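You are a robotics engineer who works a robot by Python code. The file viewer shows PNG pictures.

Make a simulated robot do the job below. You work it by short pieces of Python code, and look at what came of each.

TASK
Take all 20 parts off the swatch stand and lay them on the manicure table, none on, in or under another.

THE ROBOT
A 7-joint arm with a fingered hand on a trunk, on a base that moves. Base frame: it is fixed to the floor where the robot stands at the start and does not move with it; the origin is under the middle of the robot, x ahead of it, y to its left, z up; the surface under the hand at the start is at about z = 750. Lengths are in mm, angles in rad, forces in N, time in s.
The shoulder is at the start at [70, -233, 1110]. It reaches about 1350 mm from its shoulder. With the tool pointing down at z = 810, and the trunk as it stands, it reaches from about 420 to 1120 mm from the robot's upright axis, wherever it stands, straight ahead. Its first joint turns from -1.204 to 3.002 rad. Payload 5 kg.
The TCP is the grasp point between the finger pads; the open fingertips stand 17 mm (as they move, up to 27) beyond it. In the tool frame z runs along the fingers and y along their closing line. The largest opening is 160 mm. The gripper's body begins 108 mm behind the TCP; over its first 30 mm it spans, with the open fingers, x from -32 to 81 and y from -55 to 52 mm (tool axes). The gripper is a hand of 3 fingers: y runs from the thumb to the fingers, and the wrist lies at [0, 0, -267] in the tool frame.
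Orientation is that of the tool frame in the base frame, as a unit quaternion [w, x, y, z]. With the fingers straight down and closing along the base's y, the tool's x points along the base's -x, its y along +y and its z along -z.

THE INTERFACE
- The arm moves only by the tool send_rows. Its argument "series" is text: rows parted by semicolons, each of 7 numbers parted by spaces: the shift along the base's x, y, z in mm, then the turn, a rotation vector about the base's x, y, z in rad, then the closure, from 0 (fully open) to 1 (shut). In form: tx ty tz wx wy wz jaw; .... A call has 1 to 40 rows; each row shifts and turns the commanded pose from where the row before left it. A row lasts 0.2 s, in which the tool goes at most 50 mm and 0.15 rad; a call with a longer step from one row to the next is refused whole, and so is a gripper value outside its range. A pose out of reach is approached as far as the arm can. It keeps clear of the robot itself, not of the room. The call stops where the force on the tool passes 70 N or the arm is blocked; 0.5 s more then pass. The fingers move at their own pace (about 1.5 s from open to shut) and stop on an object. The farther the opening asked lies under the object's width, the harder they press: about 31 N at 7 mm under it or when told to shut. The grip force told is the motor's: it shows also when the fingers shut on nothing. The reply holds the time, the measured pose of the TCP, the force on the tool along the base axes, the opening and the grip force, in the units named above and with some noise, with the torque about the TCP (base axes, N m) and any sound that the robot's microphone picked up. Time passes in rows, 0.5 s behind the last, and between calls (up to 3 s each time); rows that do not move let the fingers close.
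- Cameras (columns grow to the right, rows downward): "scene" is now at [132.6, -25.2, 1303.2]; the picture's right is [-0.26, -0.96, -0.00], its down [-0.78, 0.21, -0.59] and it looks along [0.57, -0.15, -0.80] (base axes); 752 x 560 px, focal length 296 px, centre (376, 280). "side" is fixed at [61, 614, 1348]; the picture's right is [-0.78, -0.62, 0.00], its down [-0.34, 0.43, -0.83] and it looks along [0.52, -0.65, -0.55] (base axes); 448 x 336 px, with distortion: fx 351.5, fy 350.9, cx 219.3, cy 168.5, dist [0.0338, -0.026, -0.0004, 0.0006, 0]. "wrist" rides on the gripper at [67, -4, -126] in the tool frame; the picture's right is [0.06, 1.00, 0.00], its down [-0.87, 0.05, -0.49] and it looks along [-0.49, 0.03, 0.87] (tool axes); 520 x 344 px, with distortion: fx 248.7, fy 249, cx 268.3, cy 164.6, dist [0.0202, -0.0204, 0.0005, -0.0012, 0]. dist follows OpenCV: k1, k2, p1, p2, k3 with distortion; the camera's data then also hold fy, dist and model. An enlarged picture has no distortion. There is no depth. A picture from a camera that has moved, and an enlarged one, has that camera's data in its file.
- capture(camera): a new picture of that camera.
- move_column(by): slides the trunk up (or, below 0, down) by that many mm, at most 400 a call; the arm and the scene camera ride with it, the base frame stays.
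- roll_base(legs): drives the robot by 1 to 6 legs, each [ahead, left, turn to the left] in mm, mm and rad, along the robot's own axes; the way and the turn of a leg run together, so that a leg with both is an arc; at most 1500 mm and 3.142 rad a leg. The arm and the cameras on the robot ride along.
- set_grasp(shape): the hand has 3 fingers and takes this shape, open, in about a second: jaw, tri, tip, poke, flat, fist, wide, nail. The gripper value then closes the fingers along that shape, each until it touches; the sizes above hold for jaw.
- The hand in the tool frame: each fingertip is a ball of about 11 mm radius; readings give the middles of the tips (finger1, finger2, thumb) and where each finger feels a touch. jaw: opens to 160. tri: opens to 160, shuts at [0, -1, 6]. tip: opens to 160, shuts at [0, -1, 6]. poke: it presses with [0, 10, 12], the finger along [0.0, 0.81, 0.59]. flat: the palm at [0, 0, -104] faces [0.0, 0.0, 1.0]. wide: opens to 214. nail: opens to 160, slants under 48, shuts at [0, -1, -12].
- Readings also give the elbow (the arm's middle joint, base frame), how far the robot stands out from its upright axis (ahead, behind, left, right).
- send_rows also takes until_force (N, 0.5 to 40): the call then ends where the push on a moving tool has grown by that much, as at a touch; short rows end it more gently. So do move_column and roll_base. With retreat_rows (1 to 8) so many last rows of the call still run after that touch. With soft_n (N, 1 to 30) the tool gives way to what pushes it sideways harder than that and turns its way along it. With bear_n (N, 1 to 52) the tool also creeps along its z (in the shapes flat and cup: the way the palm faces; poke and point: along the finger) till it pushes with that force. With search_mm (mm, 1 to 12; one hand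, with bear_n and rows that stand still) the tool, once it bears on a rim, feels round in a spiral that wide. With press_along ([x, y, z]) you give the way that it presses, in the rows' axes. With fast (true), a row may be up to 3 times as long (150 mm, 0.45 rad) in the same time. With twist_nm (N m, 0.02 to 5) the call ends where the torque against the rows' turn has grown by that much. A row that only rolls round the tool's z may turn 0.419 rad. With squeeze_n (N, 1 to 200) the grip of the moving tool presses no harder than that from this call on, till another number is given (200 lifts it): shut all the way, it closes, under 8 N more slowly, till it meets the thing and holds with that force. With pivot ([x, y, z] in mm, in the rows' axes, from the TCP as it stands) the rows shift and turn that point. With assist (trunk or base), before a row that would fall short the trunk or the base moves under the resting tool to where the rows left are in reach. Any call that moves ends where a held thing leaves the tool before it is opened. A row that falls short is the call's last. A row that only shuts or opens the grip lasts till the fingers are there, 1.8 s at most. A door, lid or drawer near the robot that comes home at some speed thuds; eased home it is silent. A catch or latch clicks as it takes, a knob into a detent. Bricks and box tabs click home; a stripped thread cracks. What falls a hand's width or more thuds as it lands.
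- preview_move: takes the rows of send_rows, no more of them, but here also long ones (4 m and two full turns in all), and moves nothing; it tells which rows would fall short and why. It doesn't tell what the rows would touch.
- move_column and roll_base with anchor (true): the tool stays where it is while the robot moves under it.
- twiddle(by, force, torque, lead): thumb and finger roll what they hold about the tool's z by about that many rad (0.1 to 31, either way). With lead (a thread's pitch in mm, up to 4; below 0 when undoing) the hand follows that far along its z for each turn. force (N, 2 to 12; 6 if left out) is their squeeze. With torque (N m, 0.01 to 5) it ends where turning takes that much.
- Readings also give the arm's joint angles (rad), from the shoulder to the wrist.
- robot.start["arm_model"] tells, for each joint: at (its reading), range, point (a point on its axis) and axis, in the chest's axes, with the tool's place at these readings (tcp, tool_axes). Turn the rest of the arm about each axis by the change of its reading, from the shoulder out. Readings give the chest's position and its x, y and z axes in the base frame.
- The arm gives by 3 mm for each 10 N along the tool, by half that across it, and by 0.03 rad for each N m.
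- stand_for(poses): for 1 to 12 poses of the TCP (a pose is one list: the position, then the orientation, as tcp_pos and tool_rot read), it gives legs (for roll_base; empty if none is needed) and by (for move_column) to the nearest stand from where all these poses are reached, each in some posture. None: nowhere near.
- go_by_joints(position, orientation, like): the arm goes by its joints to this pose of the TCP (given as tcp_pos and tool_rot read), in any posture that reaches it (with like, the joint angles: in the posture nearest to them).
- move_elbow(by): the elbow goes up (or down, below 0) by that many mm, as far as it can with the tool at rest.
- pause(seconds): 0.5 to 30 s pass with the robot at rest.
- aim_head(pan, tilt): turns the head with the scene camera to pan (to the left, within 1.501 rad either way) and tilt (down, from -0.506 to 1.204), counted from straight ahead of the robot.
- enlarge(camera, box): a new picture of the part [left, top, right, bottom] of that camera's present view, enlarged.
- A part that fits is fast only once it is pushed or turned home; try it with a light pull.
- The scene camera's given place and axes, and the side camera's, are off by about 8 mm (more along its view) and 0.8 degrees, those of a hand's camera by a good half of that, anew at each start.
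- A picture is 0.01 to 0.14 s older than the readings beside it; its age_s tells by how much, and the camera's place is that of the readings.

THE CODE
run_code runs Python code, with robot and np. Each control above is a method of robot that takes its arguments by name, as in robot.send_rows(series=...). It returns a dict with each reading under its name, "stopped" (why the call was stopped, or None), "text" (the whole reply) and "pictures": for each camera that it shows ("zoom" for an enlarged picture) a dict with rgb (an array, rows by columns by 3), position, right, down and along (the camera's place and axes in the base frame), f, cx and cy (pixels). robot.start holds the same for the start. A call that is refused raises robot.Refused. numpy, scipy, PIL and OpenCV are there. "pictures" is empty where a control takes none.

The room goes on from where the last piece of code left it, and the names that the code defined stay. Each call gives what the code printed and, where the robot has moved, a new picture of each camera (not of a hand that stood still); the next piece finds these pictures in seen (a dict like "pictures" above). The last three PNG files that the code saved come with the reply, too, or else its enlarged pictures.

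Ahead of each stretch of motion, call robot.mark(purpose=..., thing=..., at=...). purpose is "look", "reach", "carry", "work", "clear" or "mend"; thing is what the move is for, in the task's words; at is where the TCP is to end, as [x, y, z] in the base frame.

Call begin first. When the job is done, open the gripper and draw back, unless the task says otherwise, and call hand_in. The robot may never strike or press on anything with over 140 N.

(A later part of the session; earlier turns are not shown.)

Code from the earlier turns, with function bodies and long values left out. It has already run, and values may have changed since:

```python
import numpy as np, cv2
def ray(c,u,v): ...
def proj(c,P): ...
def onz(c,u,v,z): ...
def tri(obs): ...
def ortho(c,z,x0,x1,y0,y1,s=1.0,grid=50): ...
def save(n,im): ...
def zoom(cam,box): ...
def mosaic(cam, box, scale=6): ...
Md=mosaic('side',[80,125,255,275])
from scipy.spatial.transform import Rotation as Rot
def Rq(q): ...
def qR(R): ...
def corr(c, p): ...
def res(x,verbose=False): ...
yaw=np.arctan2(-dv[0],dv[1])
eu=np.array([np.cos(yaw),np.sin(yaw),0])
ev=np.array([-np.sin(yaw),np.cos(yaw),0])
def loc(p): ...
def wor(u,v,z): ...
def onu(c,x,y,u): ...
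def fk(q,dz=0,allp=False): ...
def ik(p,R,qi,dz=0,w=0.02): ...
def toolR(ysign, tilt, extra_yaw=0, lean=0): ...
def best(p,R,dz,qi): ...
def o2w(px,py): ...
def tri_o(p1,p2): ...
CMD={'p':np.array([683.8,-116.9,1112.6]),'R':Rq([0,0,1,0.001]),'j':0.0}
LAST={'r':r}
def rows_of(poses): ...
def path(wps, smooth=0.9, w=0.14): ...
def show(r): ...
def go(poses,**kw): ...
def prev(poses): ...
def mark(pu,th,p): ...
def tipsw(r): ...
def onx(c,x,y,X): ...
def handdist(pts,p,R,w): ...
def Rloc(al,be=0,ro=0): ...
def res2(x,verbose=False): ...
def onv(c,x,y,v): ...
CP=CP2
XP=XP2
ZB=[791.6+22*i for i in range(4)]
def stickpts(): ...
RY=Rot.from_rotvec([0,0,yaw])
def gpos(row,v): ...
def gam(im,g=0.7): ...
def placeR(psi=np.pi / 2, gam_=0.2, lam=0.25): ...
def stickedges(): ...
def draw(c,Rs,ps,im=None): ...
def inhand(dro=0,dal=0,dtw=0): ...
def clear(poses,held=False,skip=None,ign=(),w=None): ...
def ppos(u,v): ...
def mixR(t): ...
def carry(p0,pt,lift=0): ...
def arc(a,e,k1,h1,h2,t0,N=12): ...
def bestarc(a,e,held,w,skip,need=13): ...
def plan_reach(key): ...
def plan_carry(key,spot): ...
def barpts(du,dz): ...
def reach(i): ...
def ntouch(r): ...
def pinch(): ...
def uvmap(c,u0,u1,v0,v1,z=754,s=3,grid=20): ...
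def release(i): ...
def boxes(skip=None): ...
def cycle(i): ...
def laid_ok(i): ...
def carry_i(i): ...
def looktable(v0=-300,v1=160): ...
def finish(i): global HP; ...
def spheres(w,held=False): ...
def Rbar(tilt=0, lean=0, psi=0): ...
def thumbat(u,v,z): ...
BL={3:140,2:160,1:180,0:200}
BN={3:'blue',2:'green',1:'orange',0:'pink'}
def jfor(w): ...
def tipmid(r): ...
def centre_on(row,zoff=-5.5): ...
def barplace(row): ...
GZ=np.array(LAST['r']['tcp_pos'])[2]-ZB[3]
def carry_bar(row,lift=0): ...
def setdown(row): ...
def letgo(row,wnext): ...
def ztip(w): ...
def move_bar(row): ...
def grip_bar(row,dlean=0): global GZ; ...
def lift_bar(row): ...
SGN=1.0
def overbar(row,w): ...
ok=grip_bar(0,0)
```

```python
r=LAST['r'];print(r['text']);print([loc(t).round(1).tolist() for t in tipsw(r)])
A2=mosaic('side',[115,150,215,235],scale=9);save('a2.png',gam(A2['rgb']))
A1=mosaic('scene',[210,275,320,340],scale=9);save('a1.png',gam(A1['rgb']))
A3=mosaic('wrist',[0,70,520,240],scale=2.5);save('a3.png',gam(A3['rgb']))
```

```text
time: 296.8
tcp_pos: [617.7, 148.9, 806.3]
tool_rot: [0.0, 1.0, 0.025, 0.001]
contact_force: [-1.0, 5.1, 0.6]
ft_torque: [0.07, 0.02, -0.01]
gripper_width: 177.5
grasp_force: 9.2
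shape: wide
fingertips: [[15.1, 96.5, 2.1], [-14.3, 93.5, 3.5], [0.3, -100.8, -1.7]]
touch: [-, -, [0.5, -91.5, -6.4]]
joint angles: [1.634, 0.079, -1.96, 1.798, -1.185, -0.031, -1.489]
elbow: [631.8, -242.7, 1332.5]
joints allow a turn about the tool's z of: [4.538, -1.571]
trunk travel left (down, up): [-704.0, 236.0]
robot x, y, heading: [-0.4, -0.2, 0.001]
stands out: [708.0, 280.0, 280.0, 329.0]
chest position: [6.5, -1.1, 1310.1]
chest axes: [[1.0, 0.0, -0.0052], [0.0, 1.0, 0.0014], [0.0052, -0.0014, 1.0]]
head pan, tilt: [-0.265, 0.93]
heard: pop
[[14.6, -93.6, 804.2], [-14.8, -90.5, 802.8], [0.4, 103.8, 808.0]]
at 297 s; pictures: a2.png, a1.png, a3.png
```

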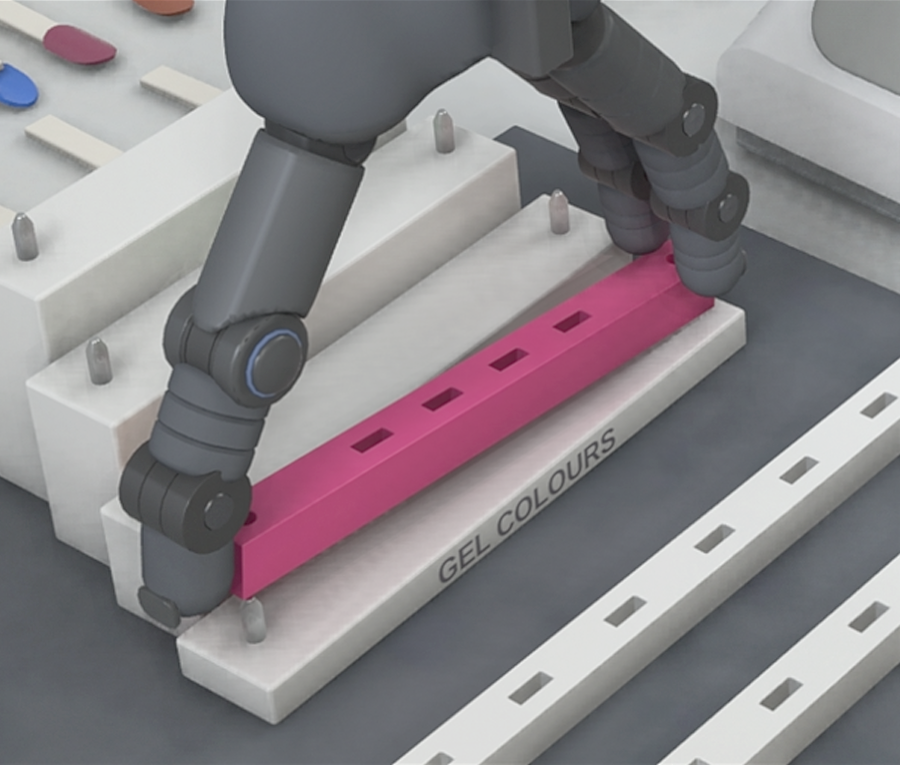

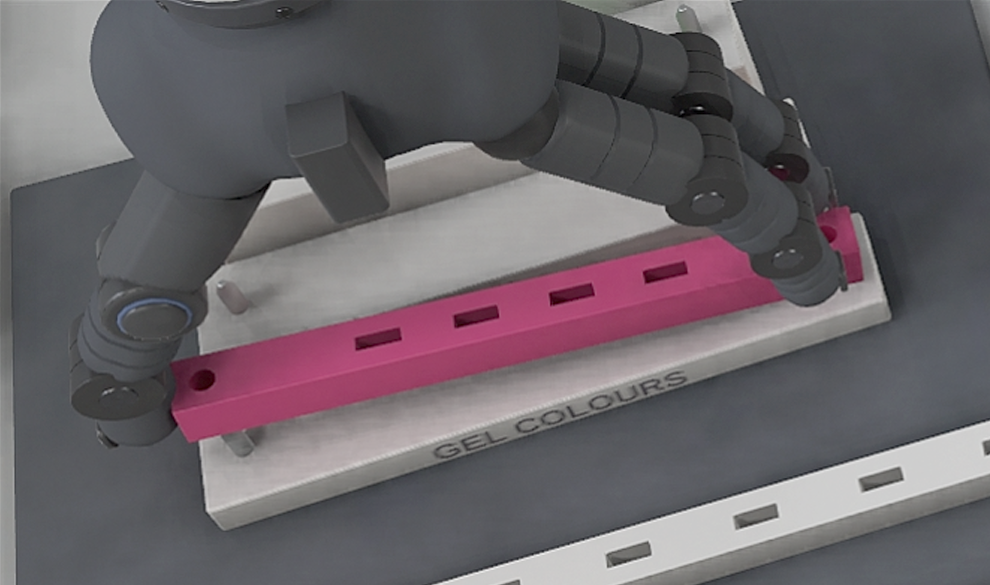

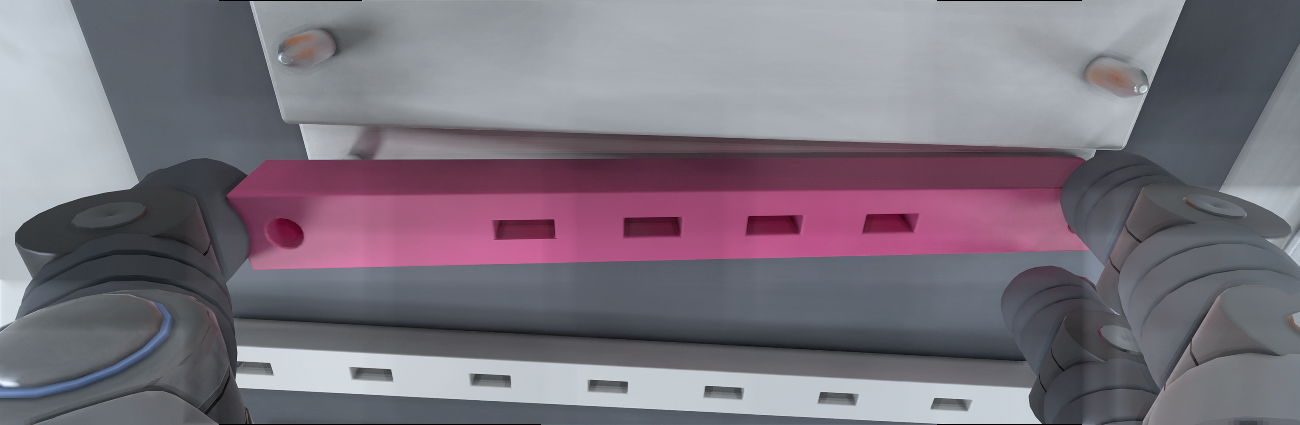

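```python
H=wor(0,-91,779);p=CMD['p'].copy();R=CMD['R'];j=CMD['j']
def about(a):
    Q=Rot.from_rotvec(-a*eu);return (H+Q.apply(p-H),Q*R,j)
mark('mend','pink bar',about(0.118)[0])
r=go([about(a) for a in (0.012,0.032,0.055,0.078,0.098,0.11,0.119)],until_force=9);print(r['text'][-120:]);print(r.get('touch'),[loc(t).round(1).tolist() for t in tipsw(r)])
A2=mosaic('side',[115,150,215,235],scale=8);save('a2.png',gam(A2['rgb']))
A1=mosaic('scene',[210,275,320,340],scale=8);save('a1.png',gam(A1['rgb']))
```

```text
t 297.6 stop stopped in row 1: the held thing left the tool; the commanded pose is now the measured one | uvz [  1.6   3.  806.2] err [0. 0. 0.] [0. 0. 0.] F [-0.8, 1.9, 0.2] w 175.1 g 0.0 q [ 1.64  0.07 -1.96  1.79 -1.19 -0.03 -1.48]
ead pan, tilt: [-0.265, 0.93]
stopped in row 1: the held thing left the tool; the commanded pose is now the measured one
[None, None, [-0.1, -88.5, -4.6]] [[16.6, -97.3, 806.3], [-14.0, -95.1, 805.6], [1.7, 104.1, 805.3]]
at 298 s; pictures: scene, wrist, side, a2.png, a1.png
```

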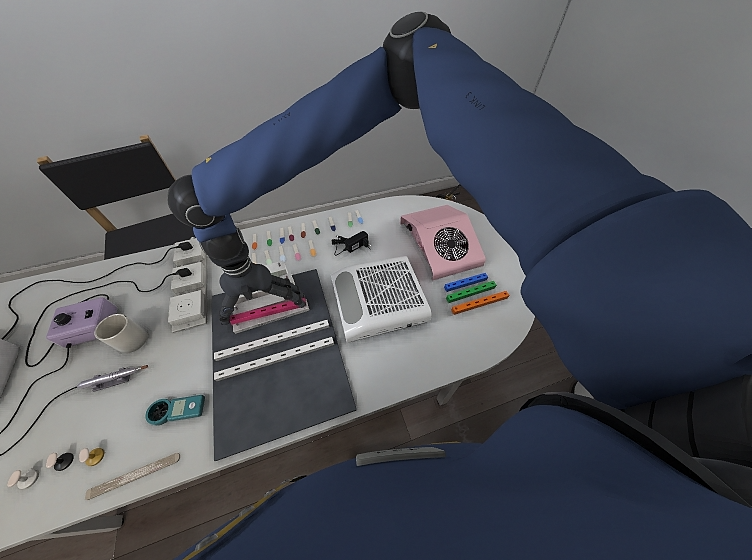

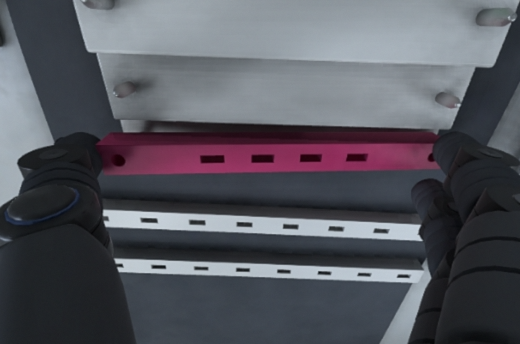

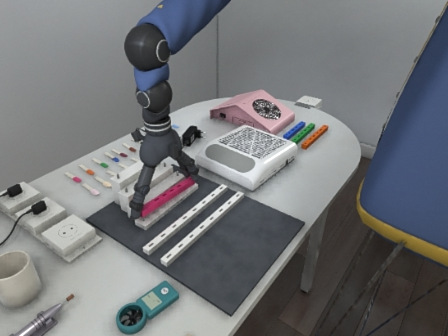

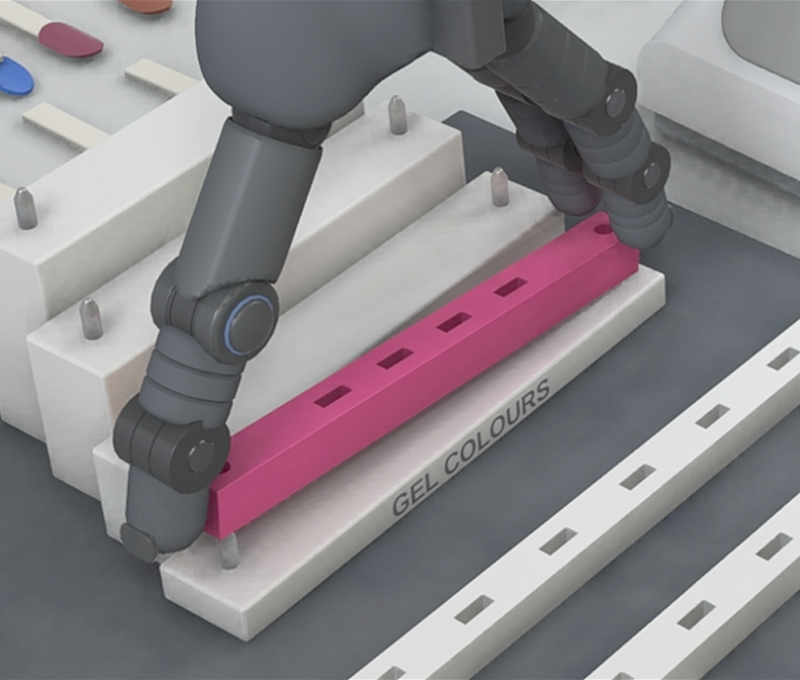

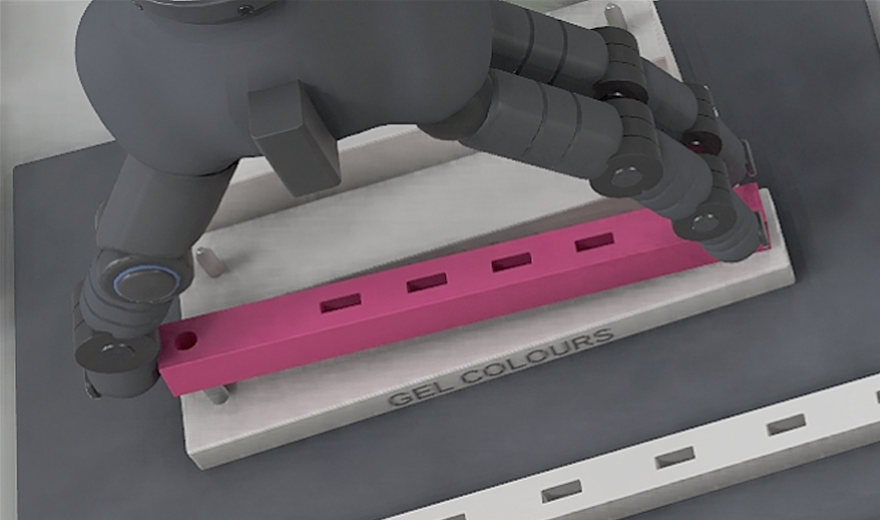

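```python
H=wor(0,-91,779);p=CMD['p'].copy();R=CMD['R'];j=CMD['j']
def about(a):
    Q=Rot.from_rotvec(-a*eu);return (H+Q.apply(p-H)-1.2*eu*min(1,a/0.02),Q*R,j)
mark('mend','pink bar',about(0.1)[0])
r=go([about(a) for a in (0.012,0.03,0.05,0.07,0.088,0.098,0.103)],until_force=8);print(r['text'][-120:]);print(r.get('touch'),[loc(t).round(1).tolist() for t in tipsw(r)])
A2=mosaic('side',[115,150,215,235],scale=8);save('a2.png',gam(A2['rgb']))
A1=mosaic('scene',[210,275,320,340],scale=8);save('a1.png',gam(A1['rgb']))
```

```text
t 300.1 stop None | uvz [3.000e-01 5.500e+00 7.953e+02] err [-0.1  0.3 -1.1] [ 0.005 -0.001 -0.002] F [0.0, -0.1, -0.2] w 179.9 g 0.0 q [ 1.67 -0.02 -2.04  1.74 -1.2   0.02 -1.45]
-1.3, 1314.5]
chest axes: [[1.0, 0.0, -0.0049], [0.0, 1.0, 0.001], [0.0049, -0.001, 1.0]]
head pan, tilt: [-0.265, 0.93]
None [[14.6, -91.6, 805.7], [-15.4, -92.1, 804.2], [0.3, 104.8, 784.8]]
at 300 s; pictures: scene, wrist, side, a2.png, a1.png
```

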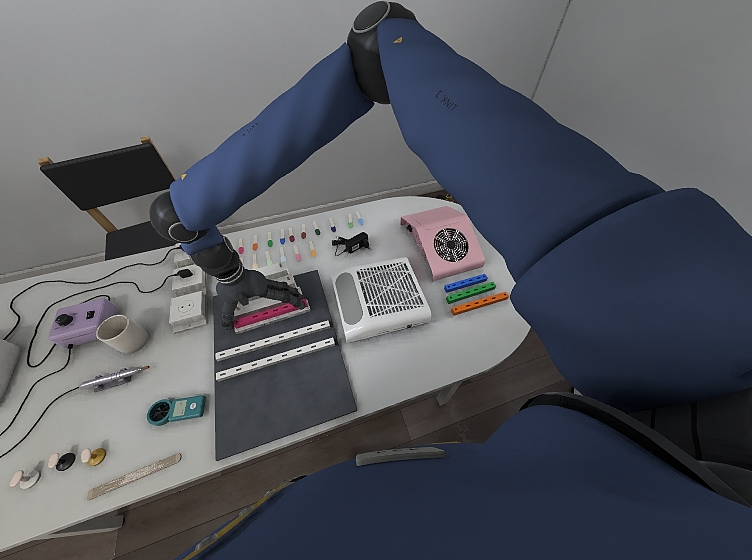

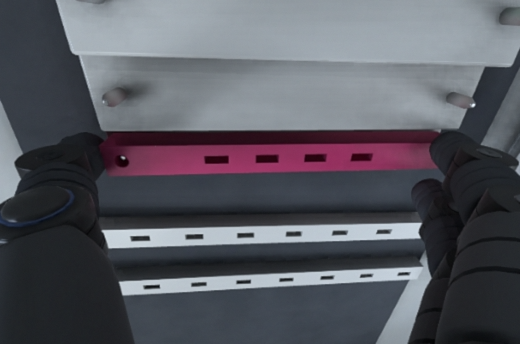

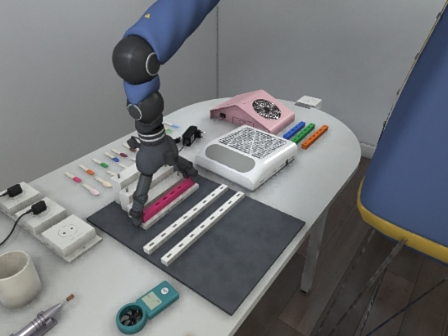

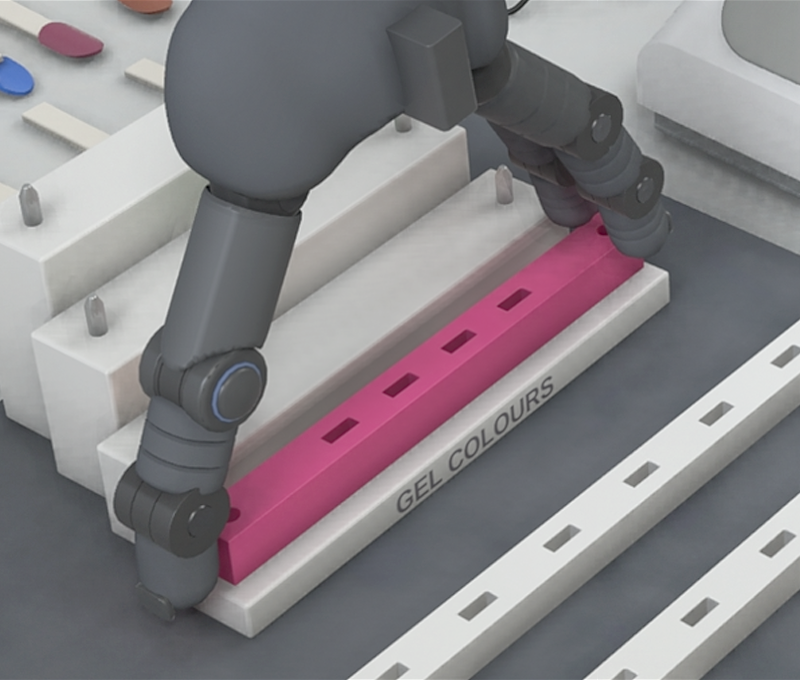

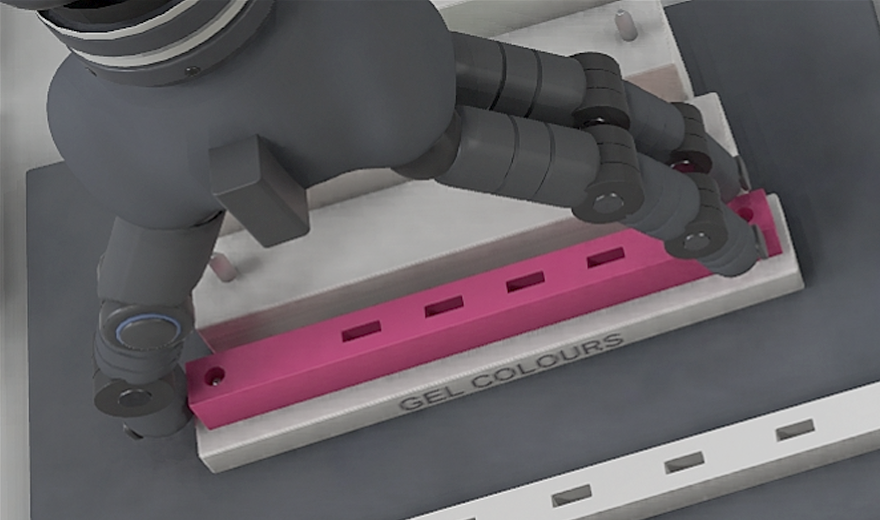

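```python
Md2=mosaic('side',[80,125,255,275]);c=corr(Md2,CP[1]);im=gam(Md2['rgb']).copy()
old=gam(Md['rgb'])
for k in ['pinkL','pinkR','ra0','ra7','rb0','rb7','matBL','matBR']:
    u=proj(c,XP[k]);cv2.drawMarker(im,(int(u[0]),int(u[1])),(255,255,0),0,11,1)
save('a2.png',im)
bl=(0.5*old+0.5*gam(Md2['rgb'])).astype(np.uint8);save('a3.png',bl)
A1=mosaic('scene',[200,255,365,470],scale=4.5);c=corr(A1,CP[0]);im=gam(A1['rgb']).copy()
for k in ['pinkL','pinkR','ra0','ra7','rb0','rb7','matBL','matBR']:
    u=proj(c,XP[k]);cv2.drawMarker(im,(int(u[0]),int(u[1])),(255,255,0),0,11,1)
save('a1.png',im)
```

```text
at 300 s; pictures: a2.png, a3.png, a1.png
```

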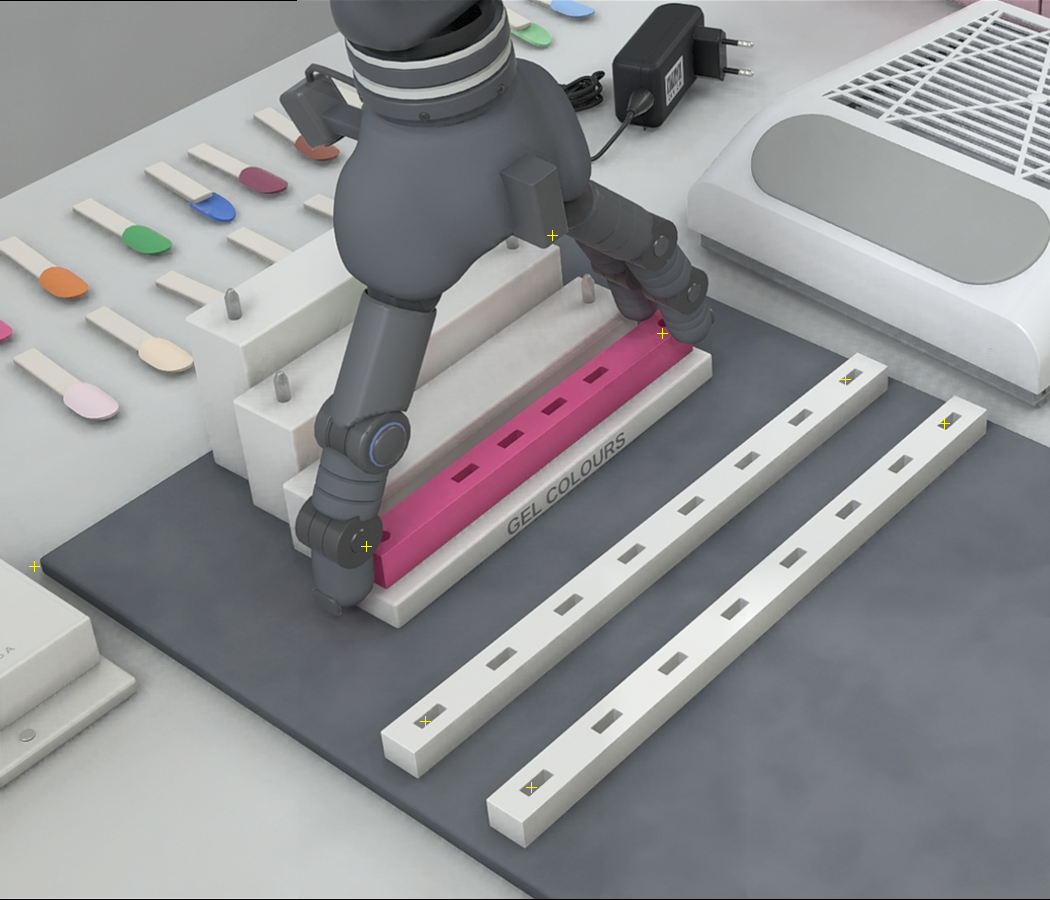

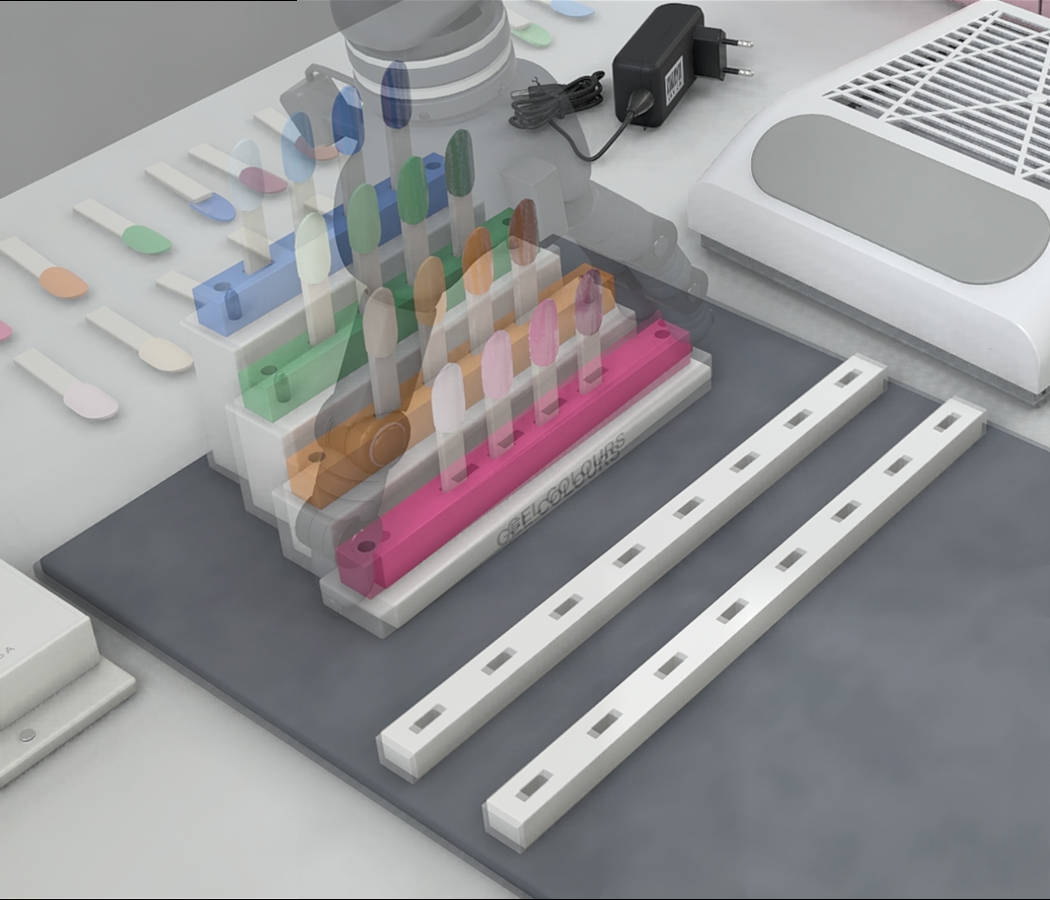

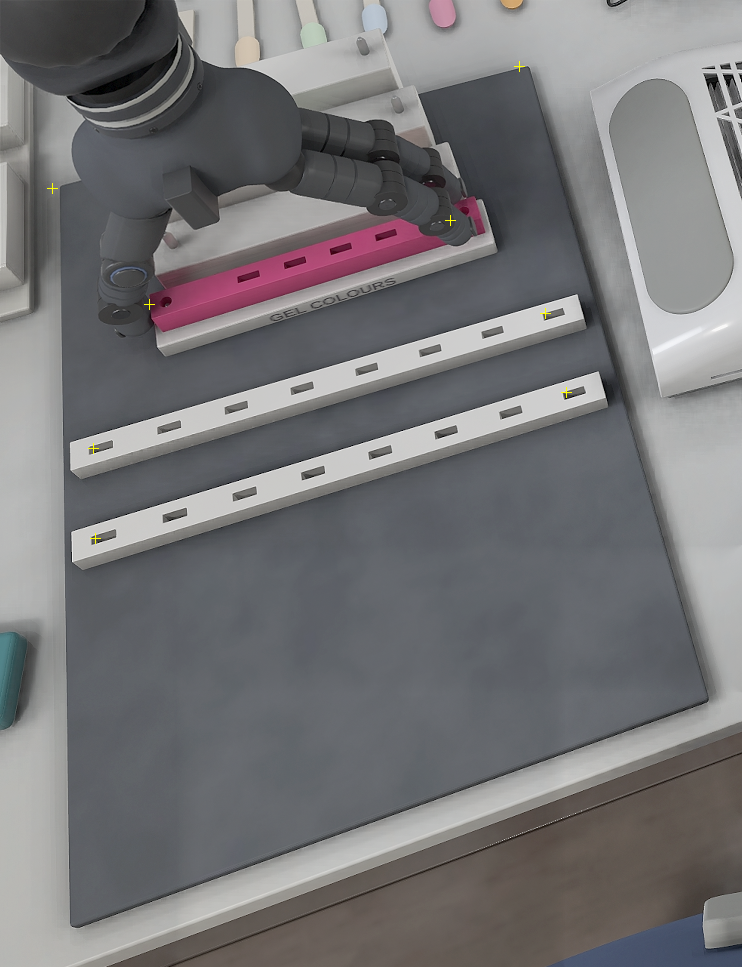

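```python
cS=corr(A1,CP[0]);cD=corr(Md2,CP[1])
hl,e1=tri([(cS,165,301),(cD,384,535)]);hr,e2=tri([(cS,464,209),(cD,662,323)])
s1,e3=tri([(cS,248,276),(cD,465,473)]);s4,e4=tri([(cS,385,234),(cD,595,375)])
print(loc(hl).round(1),loc(hr).round(1),loc(s1).round(1),loc(s4).round(1),e1,e2,e3,e4)
bc=(hl+hr+s1+s4)/4;bc[2]=ZB[0];dvec=hl-hr;byaw=np.arctan2(-dvec[0],dvec[1])-yaw;print(loc(bc).round(1),byaw)
Rk=Rbar(0,0.008,byaw-0.069)
MID=np.array([7.5,-0.7,-7.8])
pk=bc+[0,0,-4.5]-Rk.apply(MID)
print([loc(pk+Rk.apply(t)).round(1).tolist() for t in ([15,118,-12],[-15,118,-12],[0,-119,-15])])
p=CMD['p'].copy();R=CMD['R'];CMD['j']=0.0
pp=[(p,R,0.0)]+path([(pk+[0,0,17],Rk,0.0,8),(pk,Rk,0.0,7)],smooth=0.6,w=0.04)
for P_,R_,_ in pp:print([loc(P_+R_.apply(t)).round(0).tolist() for t in ([15,118,-12],[0,-119,-15])])
```

```text
[-1.000e-01  8.220e+01  7.916e+02] [   8.  -100.2  788.6] [  2.3  33.8 790.3] [  4.7 -50.1 790.2] [0.0, 0.0] [0.3, 0.3] [0.3, 0.3] [0.2, 0.2]
[  3.7  -8.6 791.6] 0.044381467010051696
[[8.3, -127.4, 792.2], [-21.7, -126.7, 792.2], [-0.9, 109.9, 793.4]]
[[15.0, -111.0, 822.0], [1.0, 125.0, 798.0]]
[[14.0, -112.0, 821.0], [1.0, 124.0, 799.0]]
[[12.0, -118.0, 817.0], [0.0, 119.0, 803.0]]
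[[10.0, -124.0, 812.0], [-1.0, 114.0, 807.0]]
[[8.0, -127.0, 807.0], [-1.0, 110.0, 808.0]]
[[8.0, -127.0, 800.0], [-1.0, 110.0, 802.0]]
[[8.0, -127.0, 794.0], [-1.0, 110.0, 795.0]]
[[8.0, -127.0, 792.0], [-1.0, 110.0, 793.0]]
at 300 s; pictures: none, as the robot has not moved
```

```python
mark('mend','pink bar',pk)
r=go(pp);t=np.array([loc(x) for x in tipsw(r)]);print(t.round(1).tolist())
dev=(t[0]+t[2])/2-(loc(bc)+[0,-0.2,1.2]);print('dev',dev.round(1))
if np.linalg.norm(r['contact_force'])<2.5 and np.abs(dev).max()<2.6:
    r=go([(CMD['p'],CMD['R'],jfor(183))],squeeze_n=12);print(r.get('touch'),r['fingertips'],[loc(x).round(1).tolist() for x in tipsw(r)])
A2=mosaic('side',[115,150,215,235],scale=8);save('a2.png',gam(A2['rgb']))
A1=mosaic('scene',[210,275,320,340],scale=8);save('a1.png',gam(A1['rgb']))
```

```text
t 302.4 stop None | uvz [ -4.4  -9.8 777.8] err [-0.6 -0.7 -1.5] [ 0.006 -0.002 -0.002] F [0.2, -0.3, -0.4] w 213.7 g 0.0 q [ 1.63  0.07 -2.04  1.8  -1.11 -0.04 -1.47]
[[6.9, -128.5, 789.3], [-22.9, -127.6, 790.2], [-1.4, 108.6, 793.7]]
dev [-0.9 -1.2 -1.3]
t 303.6 stop None | uvz [ -4.3  -7.2 779.3] err [-0.6  1.9 -0. ] [ 0.008  0.    -0.   ] F [0.3, 3.6, 2.5] w 193.8 g 12.5 q [ 1.63  0.08 -2.03  1.8  -1.11 -0.04 -1.47]
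[[15.0, 99.0, -12.6], None, [-0.4, -100.9, -12.2]] [[15.6, 108.8, -5.9], [-15.3, 97.4, 0.4], [0.0, -111.2, -8.5]] [[8.6, -116.4, 785.2], [-22.0, -104.2, 778.9], [-1.5, 103.9, 787.8]]
at 304 s; pictures: scene, wrist, side, a2.png, a1.png
```

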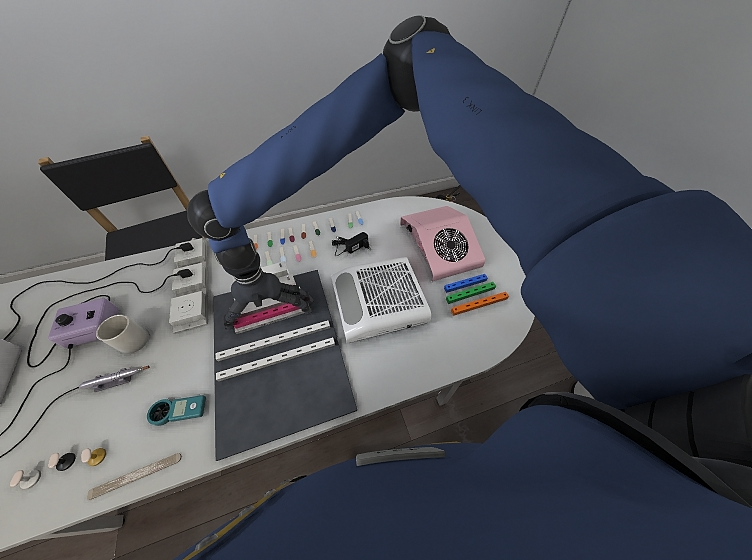

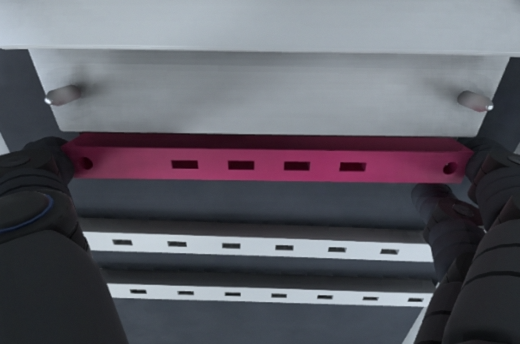

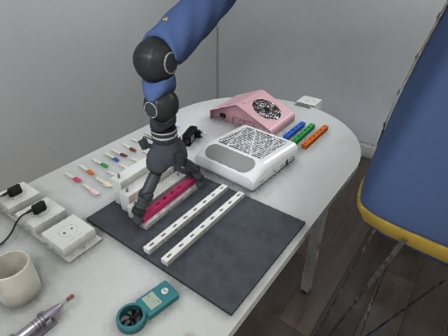

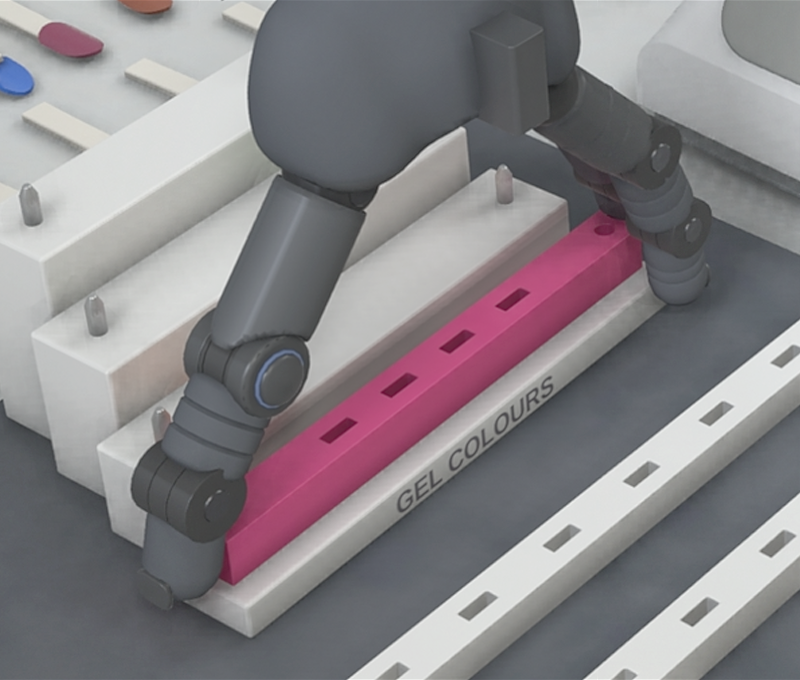

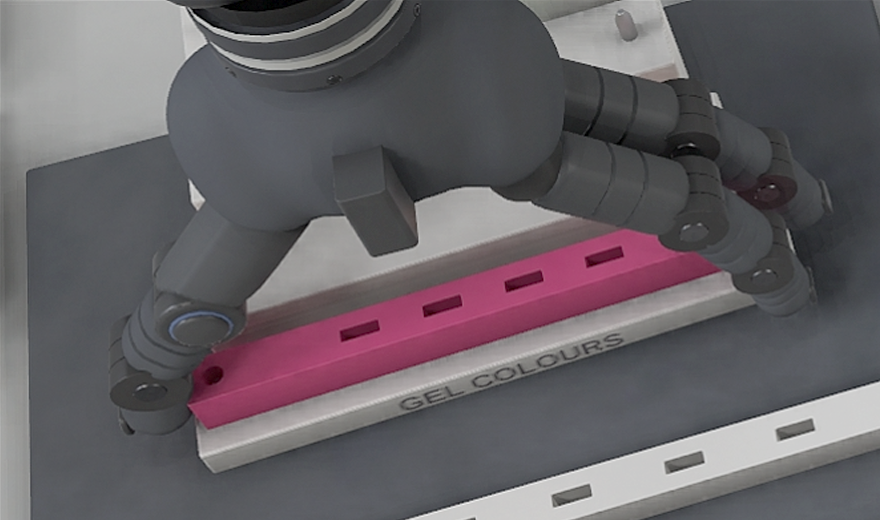

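```python
GZ=LAST['r']['tcp_pos'][2]-ZB[0]
mark('carry','pink bar',barplace(0)+[0,0,GZ])
p=CMD['p']+1.0*ev
r=go([(p+[0,0,k],CMD['R'],CMD['j']) for k in (1,4,8,13,18,22,24)],until_force=9);print(r.get('touch'),r['fingertips'],r['text'][-80:])
A2=mosaic('side',[115,145,215,230],scale=8);save('a2.png',gam(A2['rgb']))
```

```text
t 305.8 stop stopped in row 7: the held thing left the tool; the commanded pose is now the measured one | uvz [ -5.3  -9.1 802.2] err [0. 0. 0.] [0. 0. 0.] F [0.5, 0.2, -0.5] w 188.6 g 11.4 q [ 1.66  0.08 -2.01  1.82 -1.13 -0.02 -1.45]
None [[14.8, 100.1, -0.2], [-14.7, 98.8, 0.1], [-0.4, -100.9, -2.0]]  row 7: the held thing left the tool; the commanded pose is now the measured one
at 306 s; pictures: scene, wrist, side, a2.png
```

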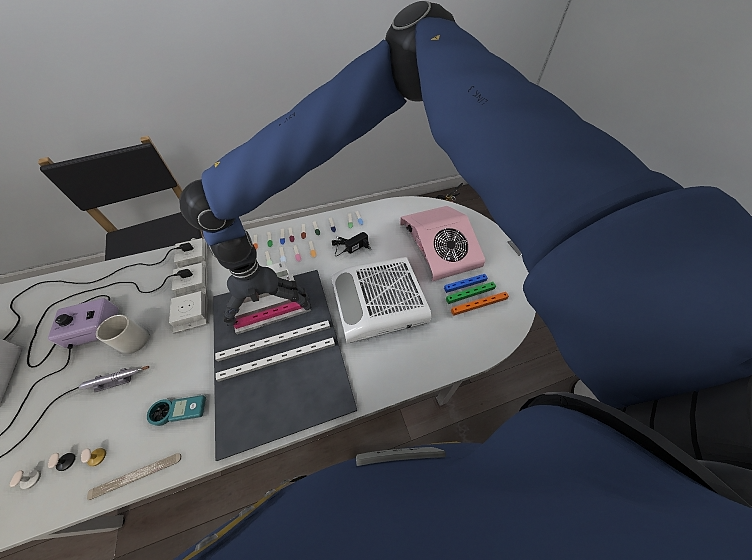

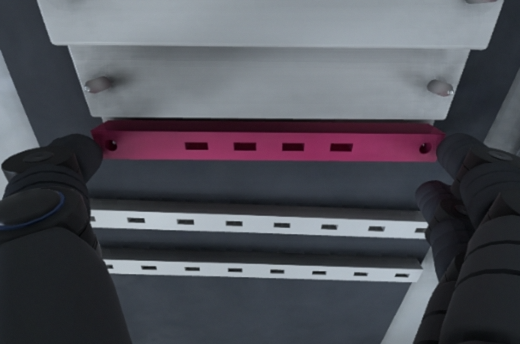

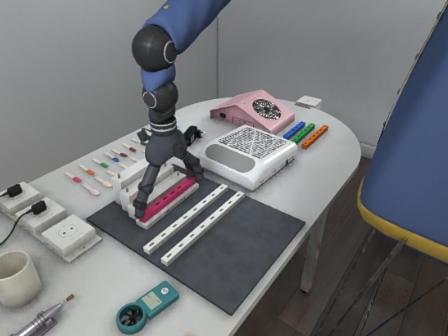

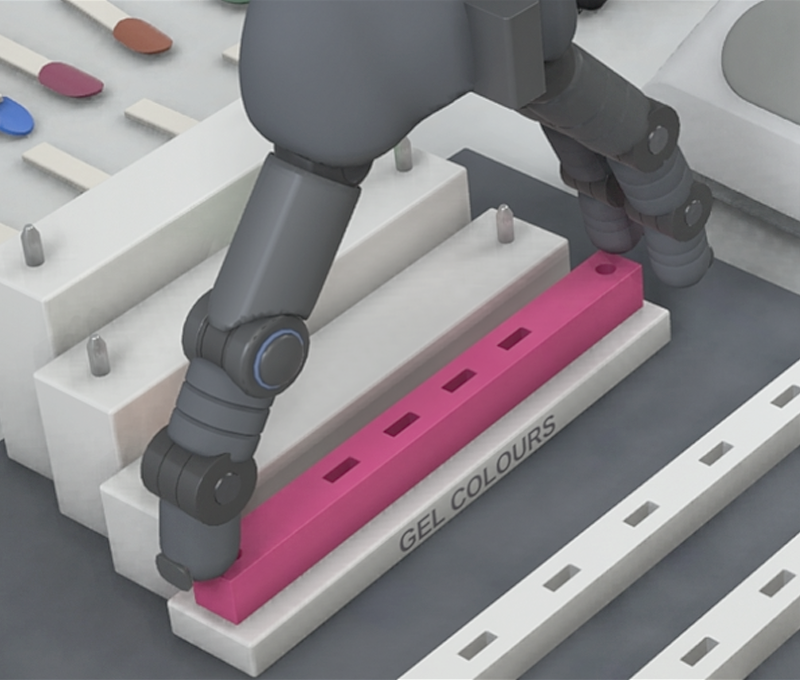

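```python
r=LAST['r'];print(r['text'])
A3=mosaic('wrist',[60,60,480,200],scale=3);cW=corr(A3,CP[2]);save('a3.png',gam(A3['rgb']))
A1=mosaic('scene',[210,275,320,340],scale=8);cS=corr(A1,CP[0]);save('a1.png',gam(A1['rgb']))
save('a2.png',gam(uvmap(cW,-40,60,-135,125,z=ZB[0],s=4,grid=10)))
```

```text
time: 305.8
tcp_pos: [613.3, 136.6, 802.2]
tool_rot: [0.003, 1.0, 0.013, 0.0]
contact_force: [0.5, 0.2, -0.5]
ft_torque: [0.0, -0.04, -0.01]
gripper_width: 188.6
grasp_force: 11.4
shape: wide
fingertips: [[14.8, 100.1, -0.2], [-14.7, 98.8, 0.1], [-0.4, -100.9, -2.0]]
joint angles: [1.658, 0.08, -2.014, 1.819, -1.133, -0.023, -1.452]
elbow: [634.0, -244.3, 1348.1]
joints allow a turn about the tool's z of: [4.538, -1.745]
trunk travel left (down, up): [-705.0, 235.0]
robot x, y, heading: [-0.4, -0.2, 0.001]
stands out: [709.0, 280.0, 280.0, 333.0]
chest position: [6.8, -2.9, 1314.0]
chest axes: [[1.0, 0.0, -0.0048], [0.0, 1.0, 0.0014], [0.0048, -0.0014, 1.0]]
head pan, tilt: [-0.265, 0.93]
stopped in row 7: the held thing left the tool; the commanded pose is now the measured one
at 306 s; pictures: a3.png, a1.png, a2.png
```

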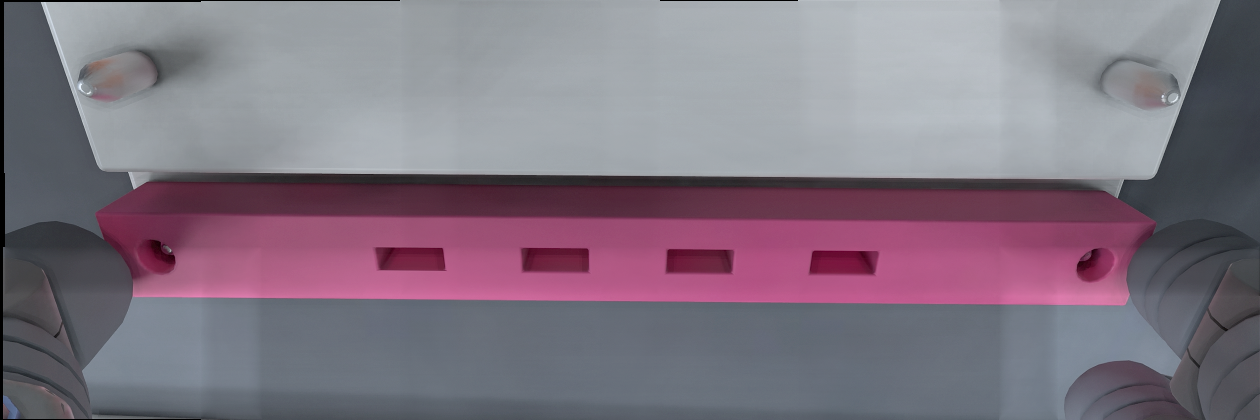

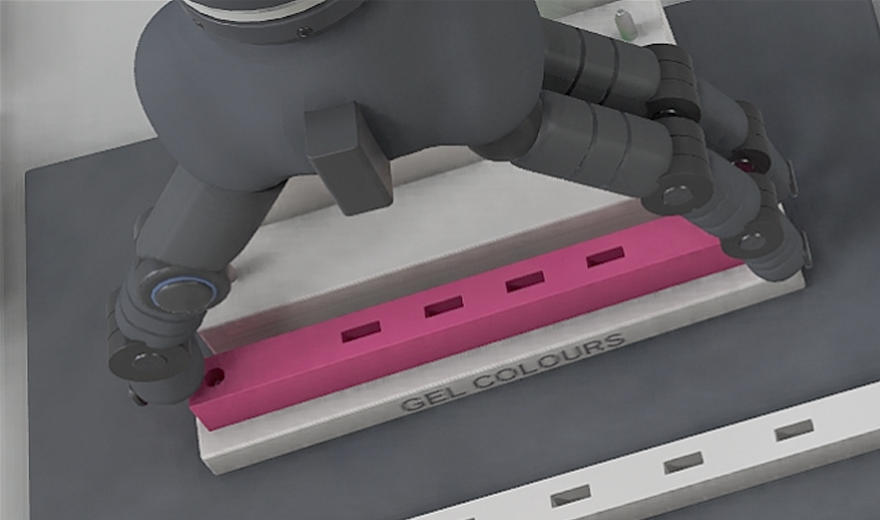

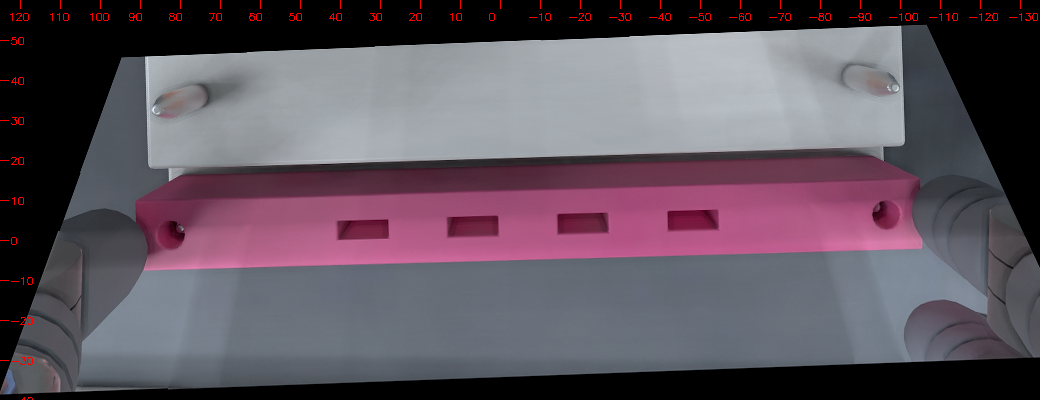

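```python
bc=wor(3.6,-7.0,ZB[0]);byaw=0.032
Rk=Rbar(0,0.012,byaw-0.069)
pk=bc+[0,0,-5.8]-Rk.apply(MID)
p=CMD['p'].copy();R=CMD['R'];CMD['j']=0.0
pp=[(p,R,0.0)]+path([(pk+[0,0,12],Rk,0.0,9),(pk,Rk,0.0,7)],smooth=0.6)
mark('mend','pink bar',pk)
r=go(pp);t=np.array([loc(x) for x in tipsw(r)]);print(t.round(1).tolist())
dev=(t[0]+t[2])/2-(loc(bc)+[0,-0.2,0]);print('dev',dev.round(1))
if np.linalg.norm(r['contact_force'])<2.5 and np.abs(dev).max()<3:
    r=go([(CMD['p'],CMD['R'],jfor(183))],squeeze_n=28);print(r.get('touch'),r['fingertips'],[loc(x).round(1).tolist() for x in tipsw(r)],r.get('heard'),r.get('mean force'))
A1=mosaic('scene',[210,275,320,340],scale=8);save('a1.png',gam(A1['rgb']))
A3=mosaic('wrist',[0,70,520,230],scale=2.5);save('a3.png',gam(A3['rgb']))
```

```text
t 308.2 stop None | uvz [ -3.6  -7.3 778.3] err [0.4 0.3 0.3] [-0.     0.006  0.   ] F [0.5, -0.4, 0.1] w 212.2 g 0.0 q [ 1.63  0.06 -2.03  1.79 -1.12 -0.04 -1.46]
[[6.6, -124.9, 791.4], [-22.8, -125.2, 791.8], [0.4, 111.6, 791.6]]
dev [-0.1  0.6 -0.1]
t 309.1 stop None | uvz [ -3.1  -4.  778.3] err [0.7 3.6 0.3] [0.006 0.002 0.002] F [0.4, 6.9, 0.9] w 185.9 g 27.9 q [ 1.63  0.07 -2.03  1.79 -1.12 -0.04 -1.46]
[[15.2, 103.2, -12.5], None, [0.7, -95.8, -13.3]] [[14.6, 113.4, -7.5], [-15.2, 93.2, 2.4], [0.4, -107.2, -4.9]] [[7.6, -117.8, 786.4], [-21.5, -96.6, 776.5], [1.1, 103.1, 782.6]] None [-0.41, 1.35, 1.03]
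at 309 s; pictures: scene, wrist, side, a1.png, a3.png
```

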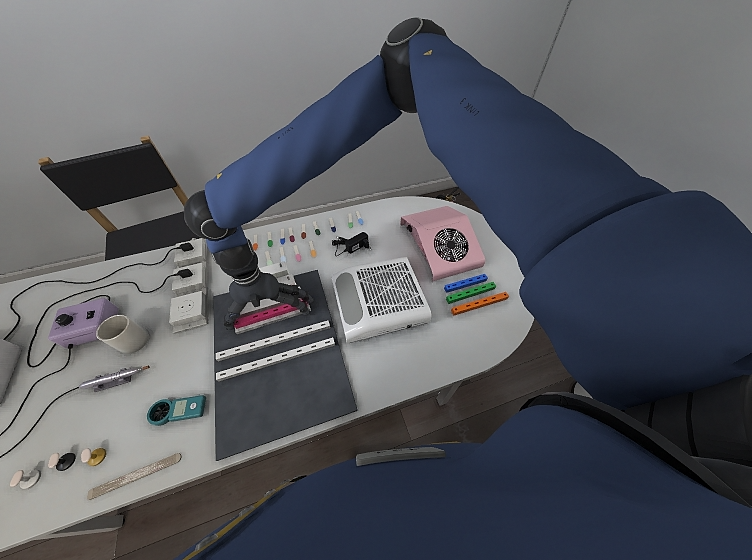

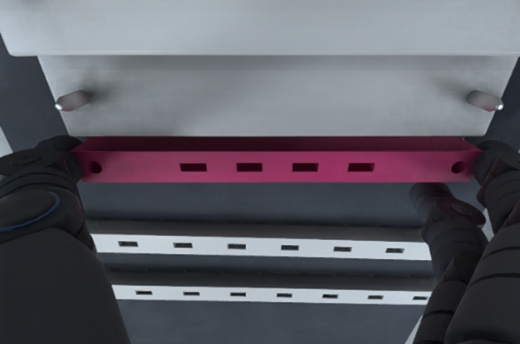

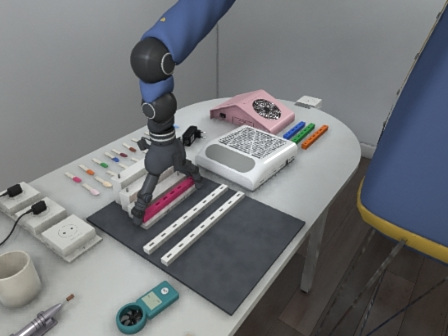

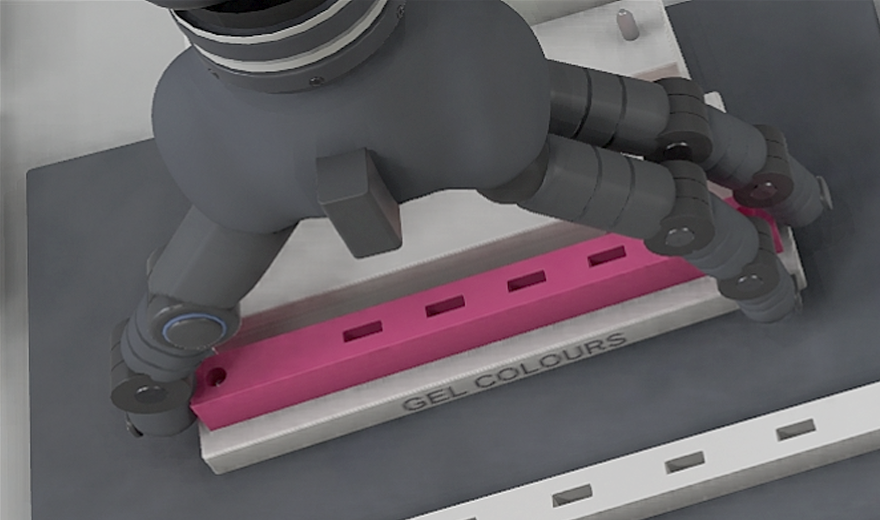

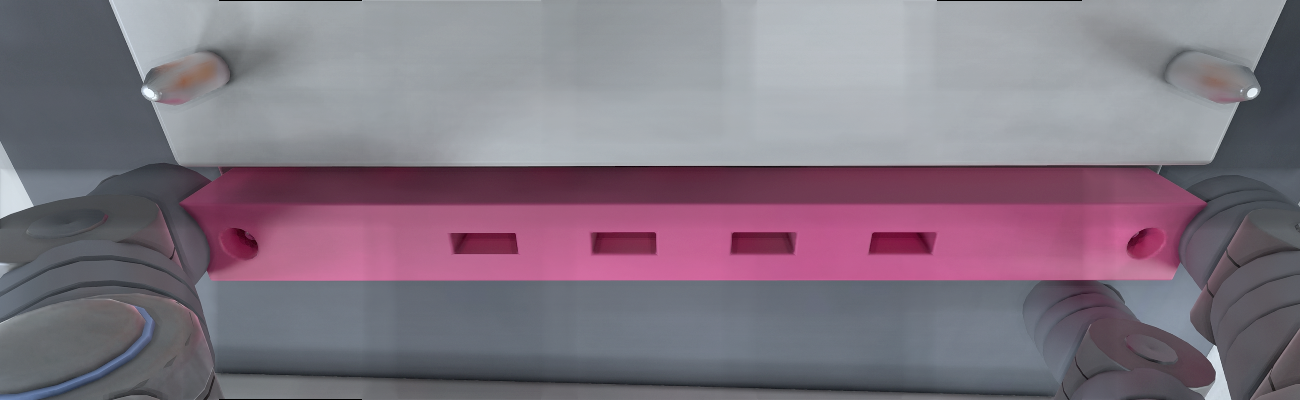

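```python
GZ=LAST['r']['tcp_pos'][2]-ZB[0]
mark('carry','pink bar',barplace(0)+[0,0,GZ])
p=CMD['p']+2.2*ev
r=go([(p+[0,0,k],CMD['R'],CMD['j']) for k in (0.3,2.5,5)],until_force=16);print(r.get('touch'),r['fingertips'],r.get('heard'),r['text'][-80:])
A2=mosaic('side',[115,145,215,230],scale=8);save('a2.png',gam(A2['rgb']))
A3=mosaic('wrist',[0,70,520,230],scale=2.5);save('a3.png',gam(A3['rgb']))
```

```text
t 310.2 stop None | uvz [ -3.5  -4.3 781.7] err [ 0.4  1.1 -1.3] [0.002 0.    0.002] F [0.2, 2.1, -0.4] w 189.2 g 23.6 q [ 1.63  0.06 -2.03  1.79 -1.13 -0.04 -1.45]
[[15.4, 104.3, -12.1], None, [1.6, -94.2, -10.0]] [[15.1, 113.5, -8.5], [-14.9, 94.3, 2.8], [-0.1, -106.4, -4.2]] pop  1.0, 0.0012], [0.0049, -0.0012, 1.0]]
head pan, tilt: [-0.265, 0.93]
heard: pop
at 310 s; pictures: scene, wrist, side, a2.png, a3.png
```

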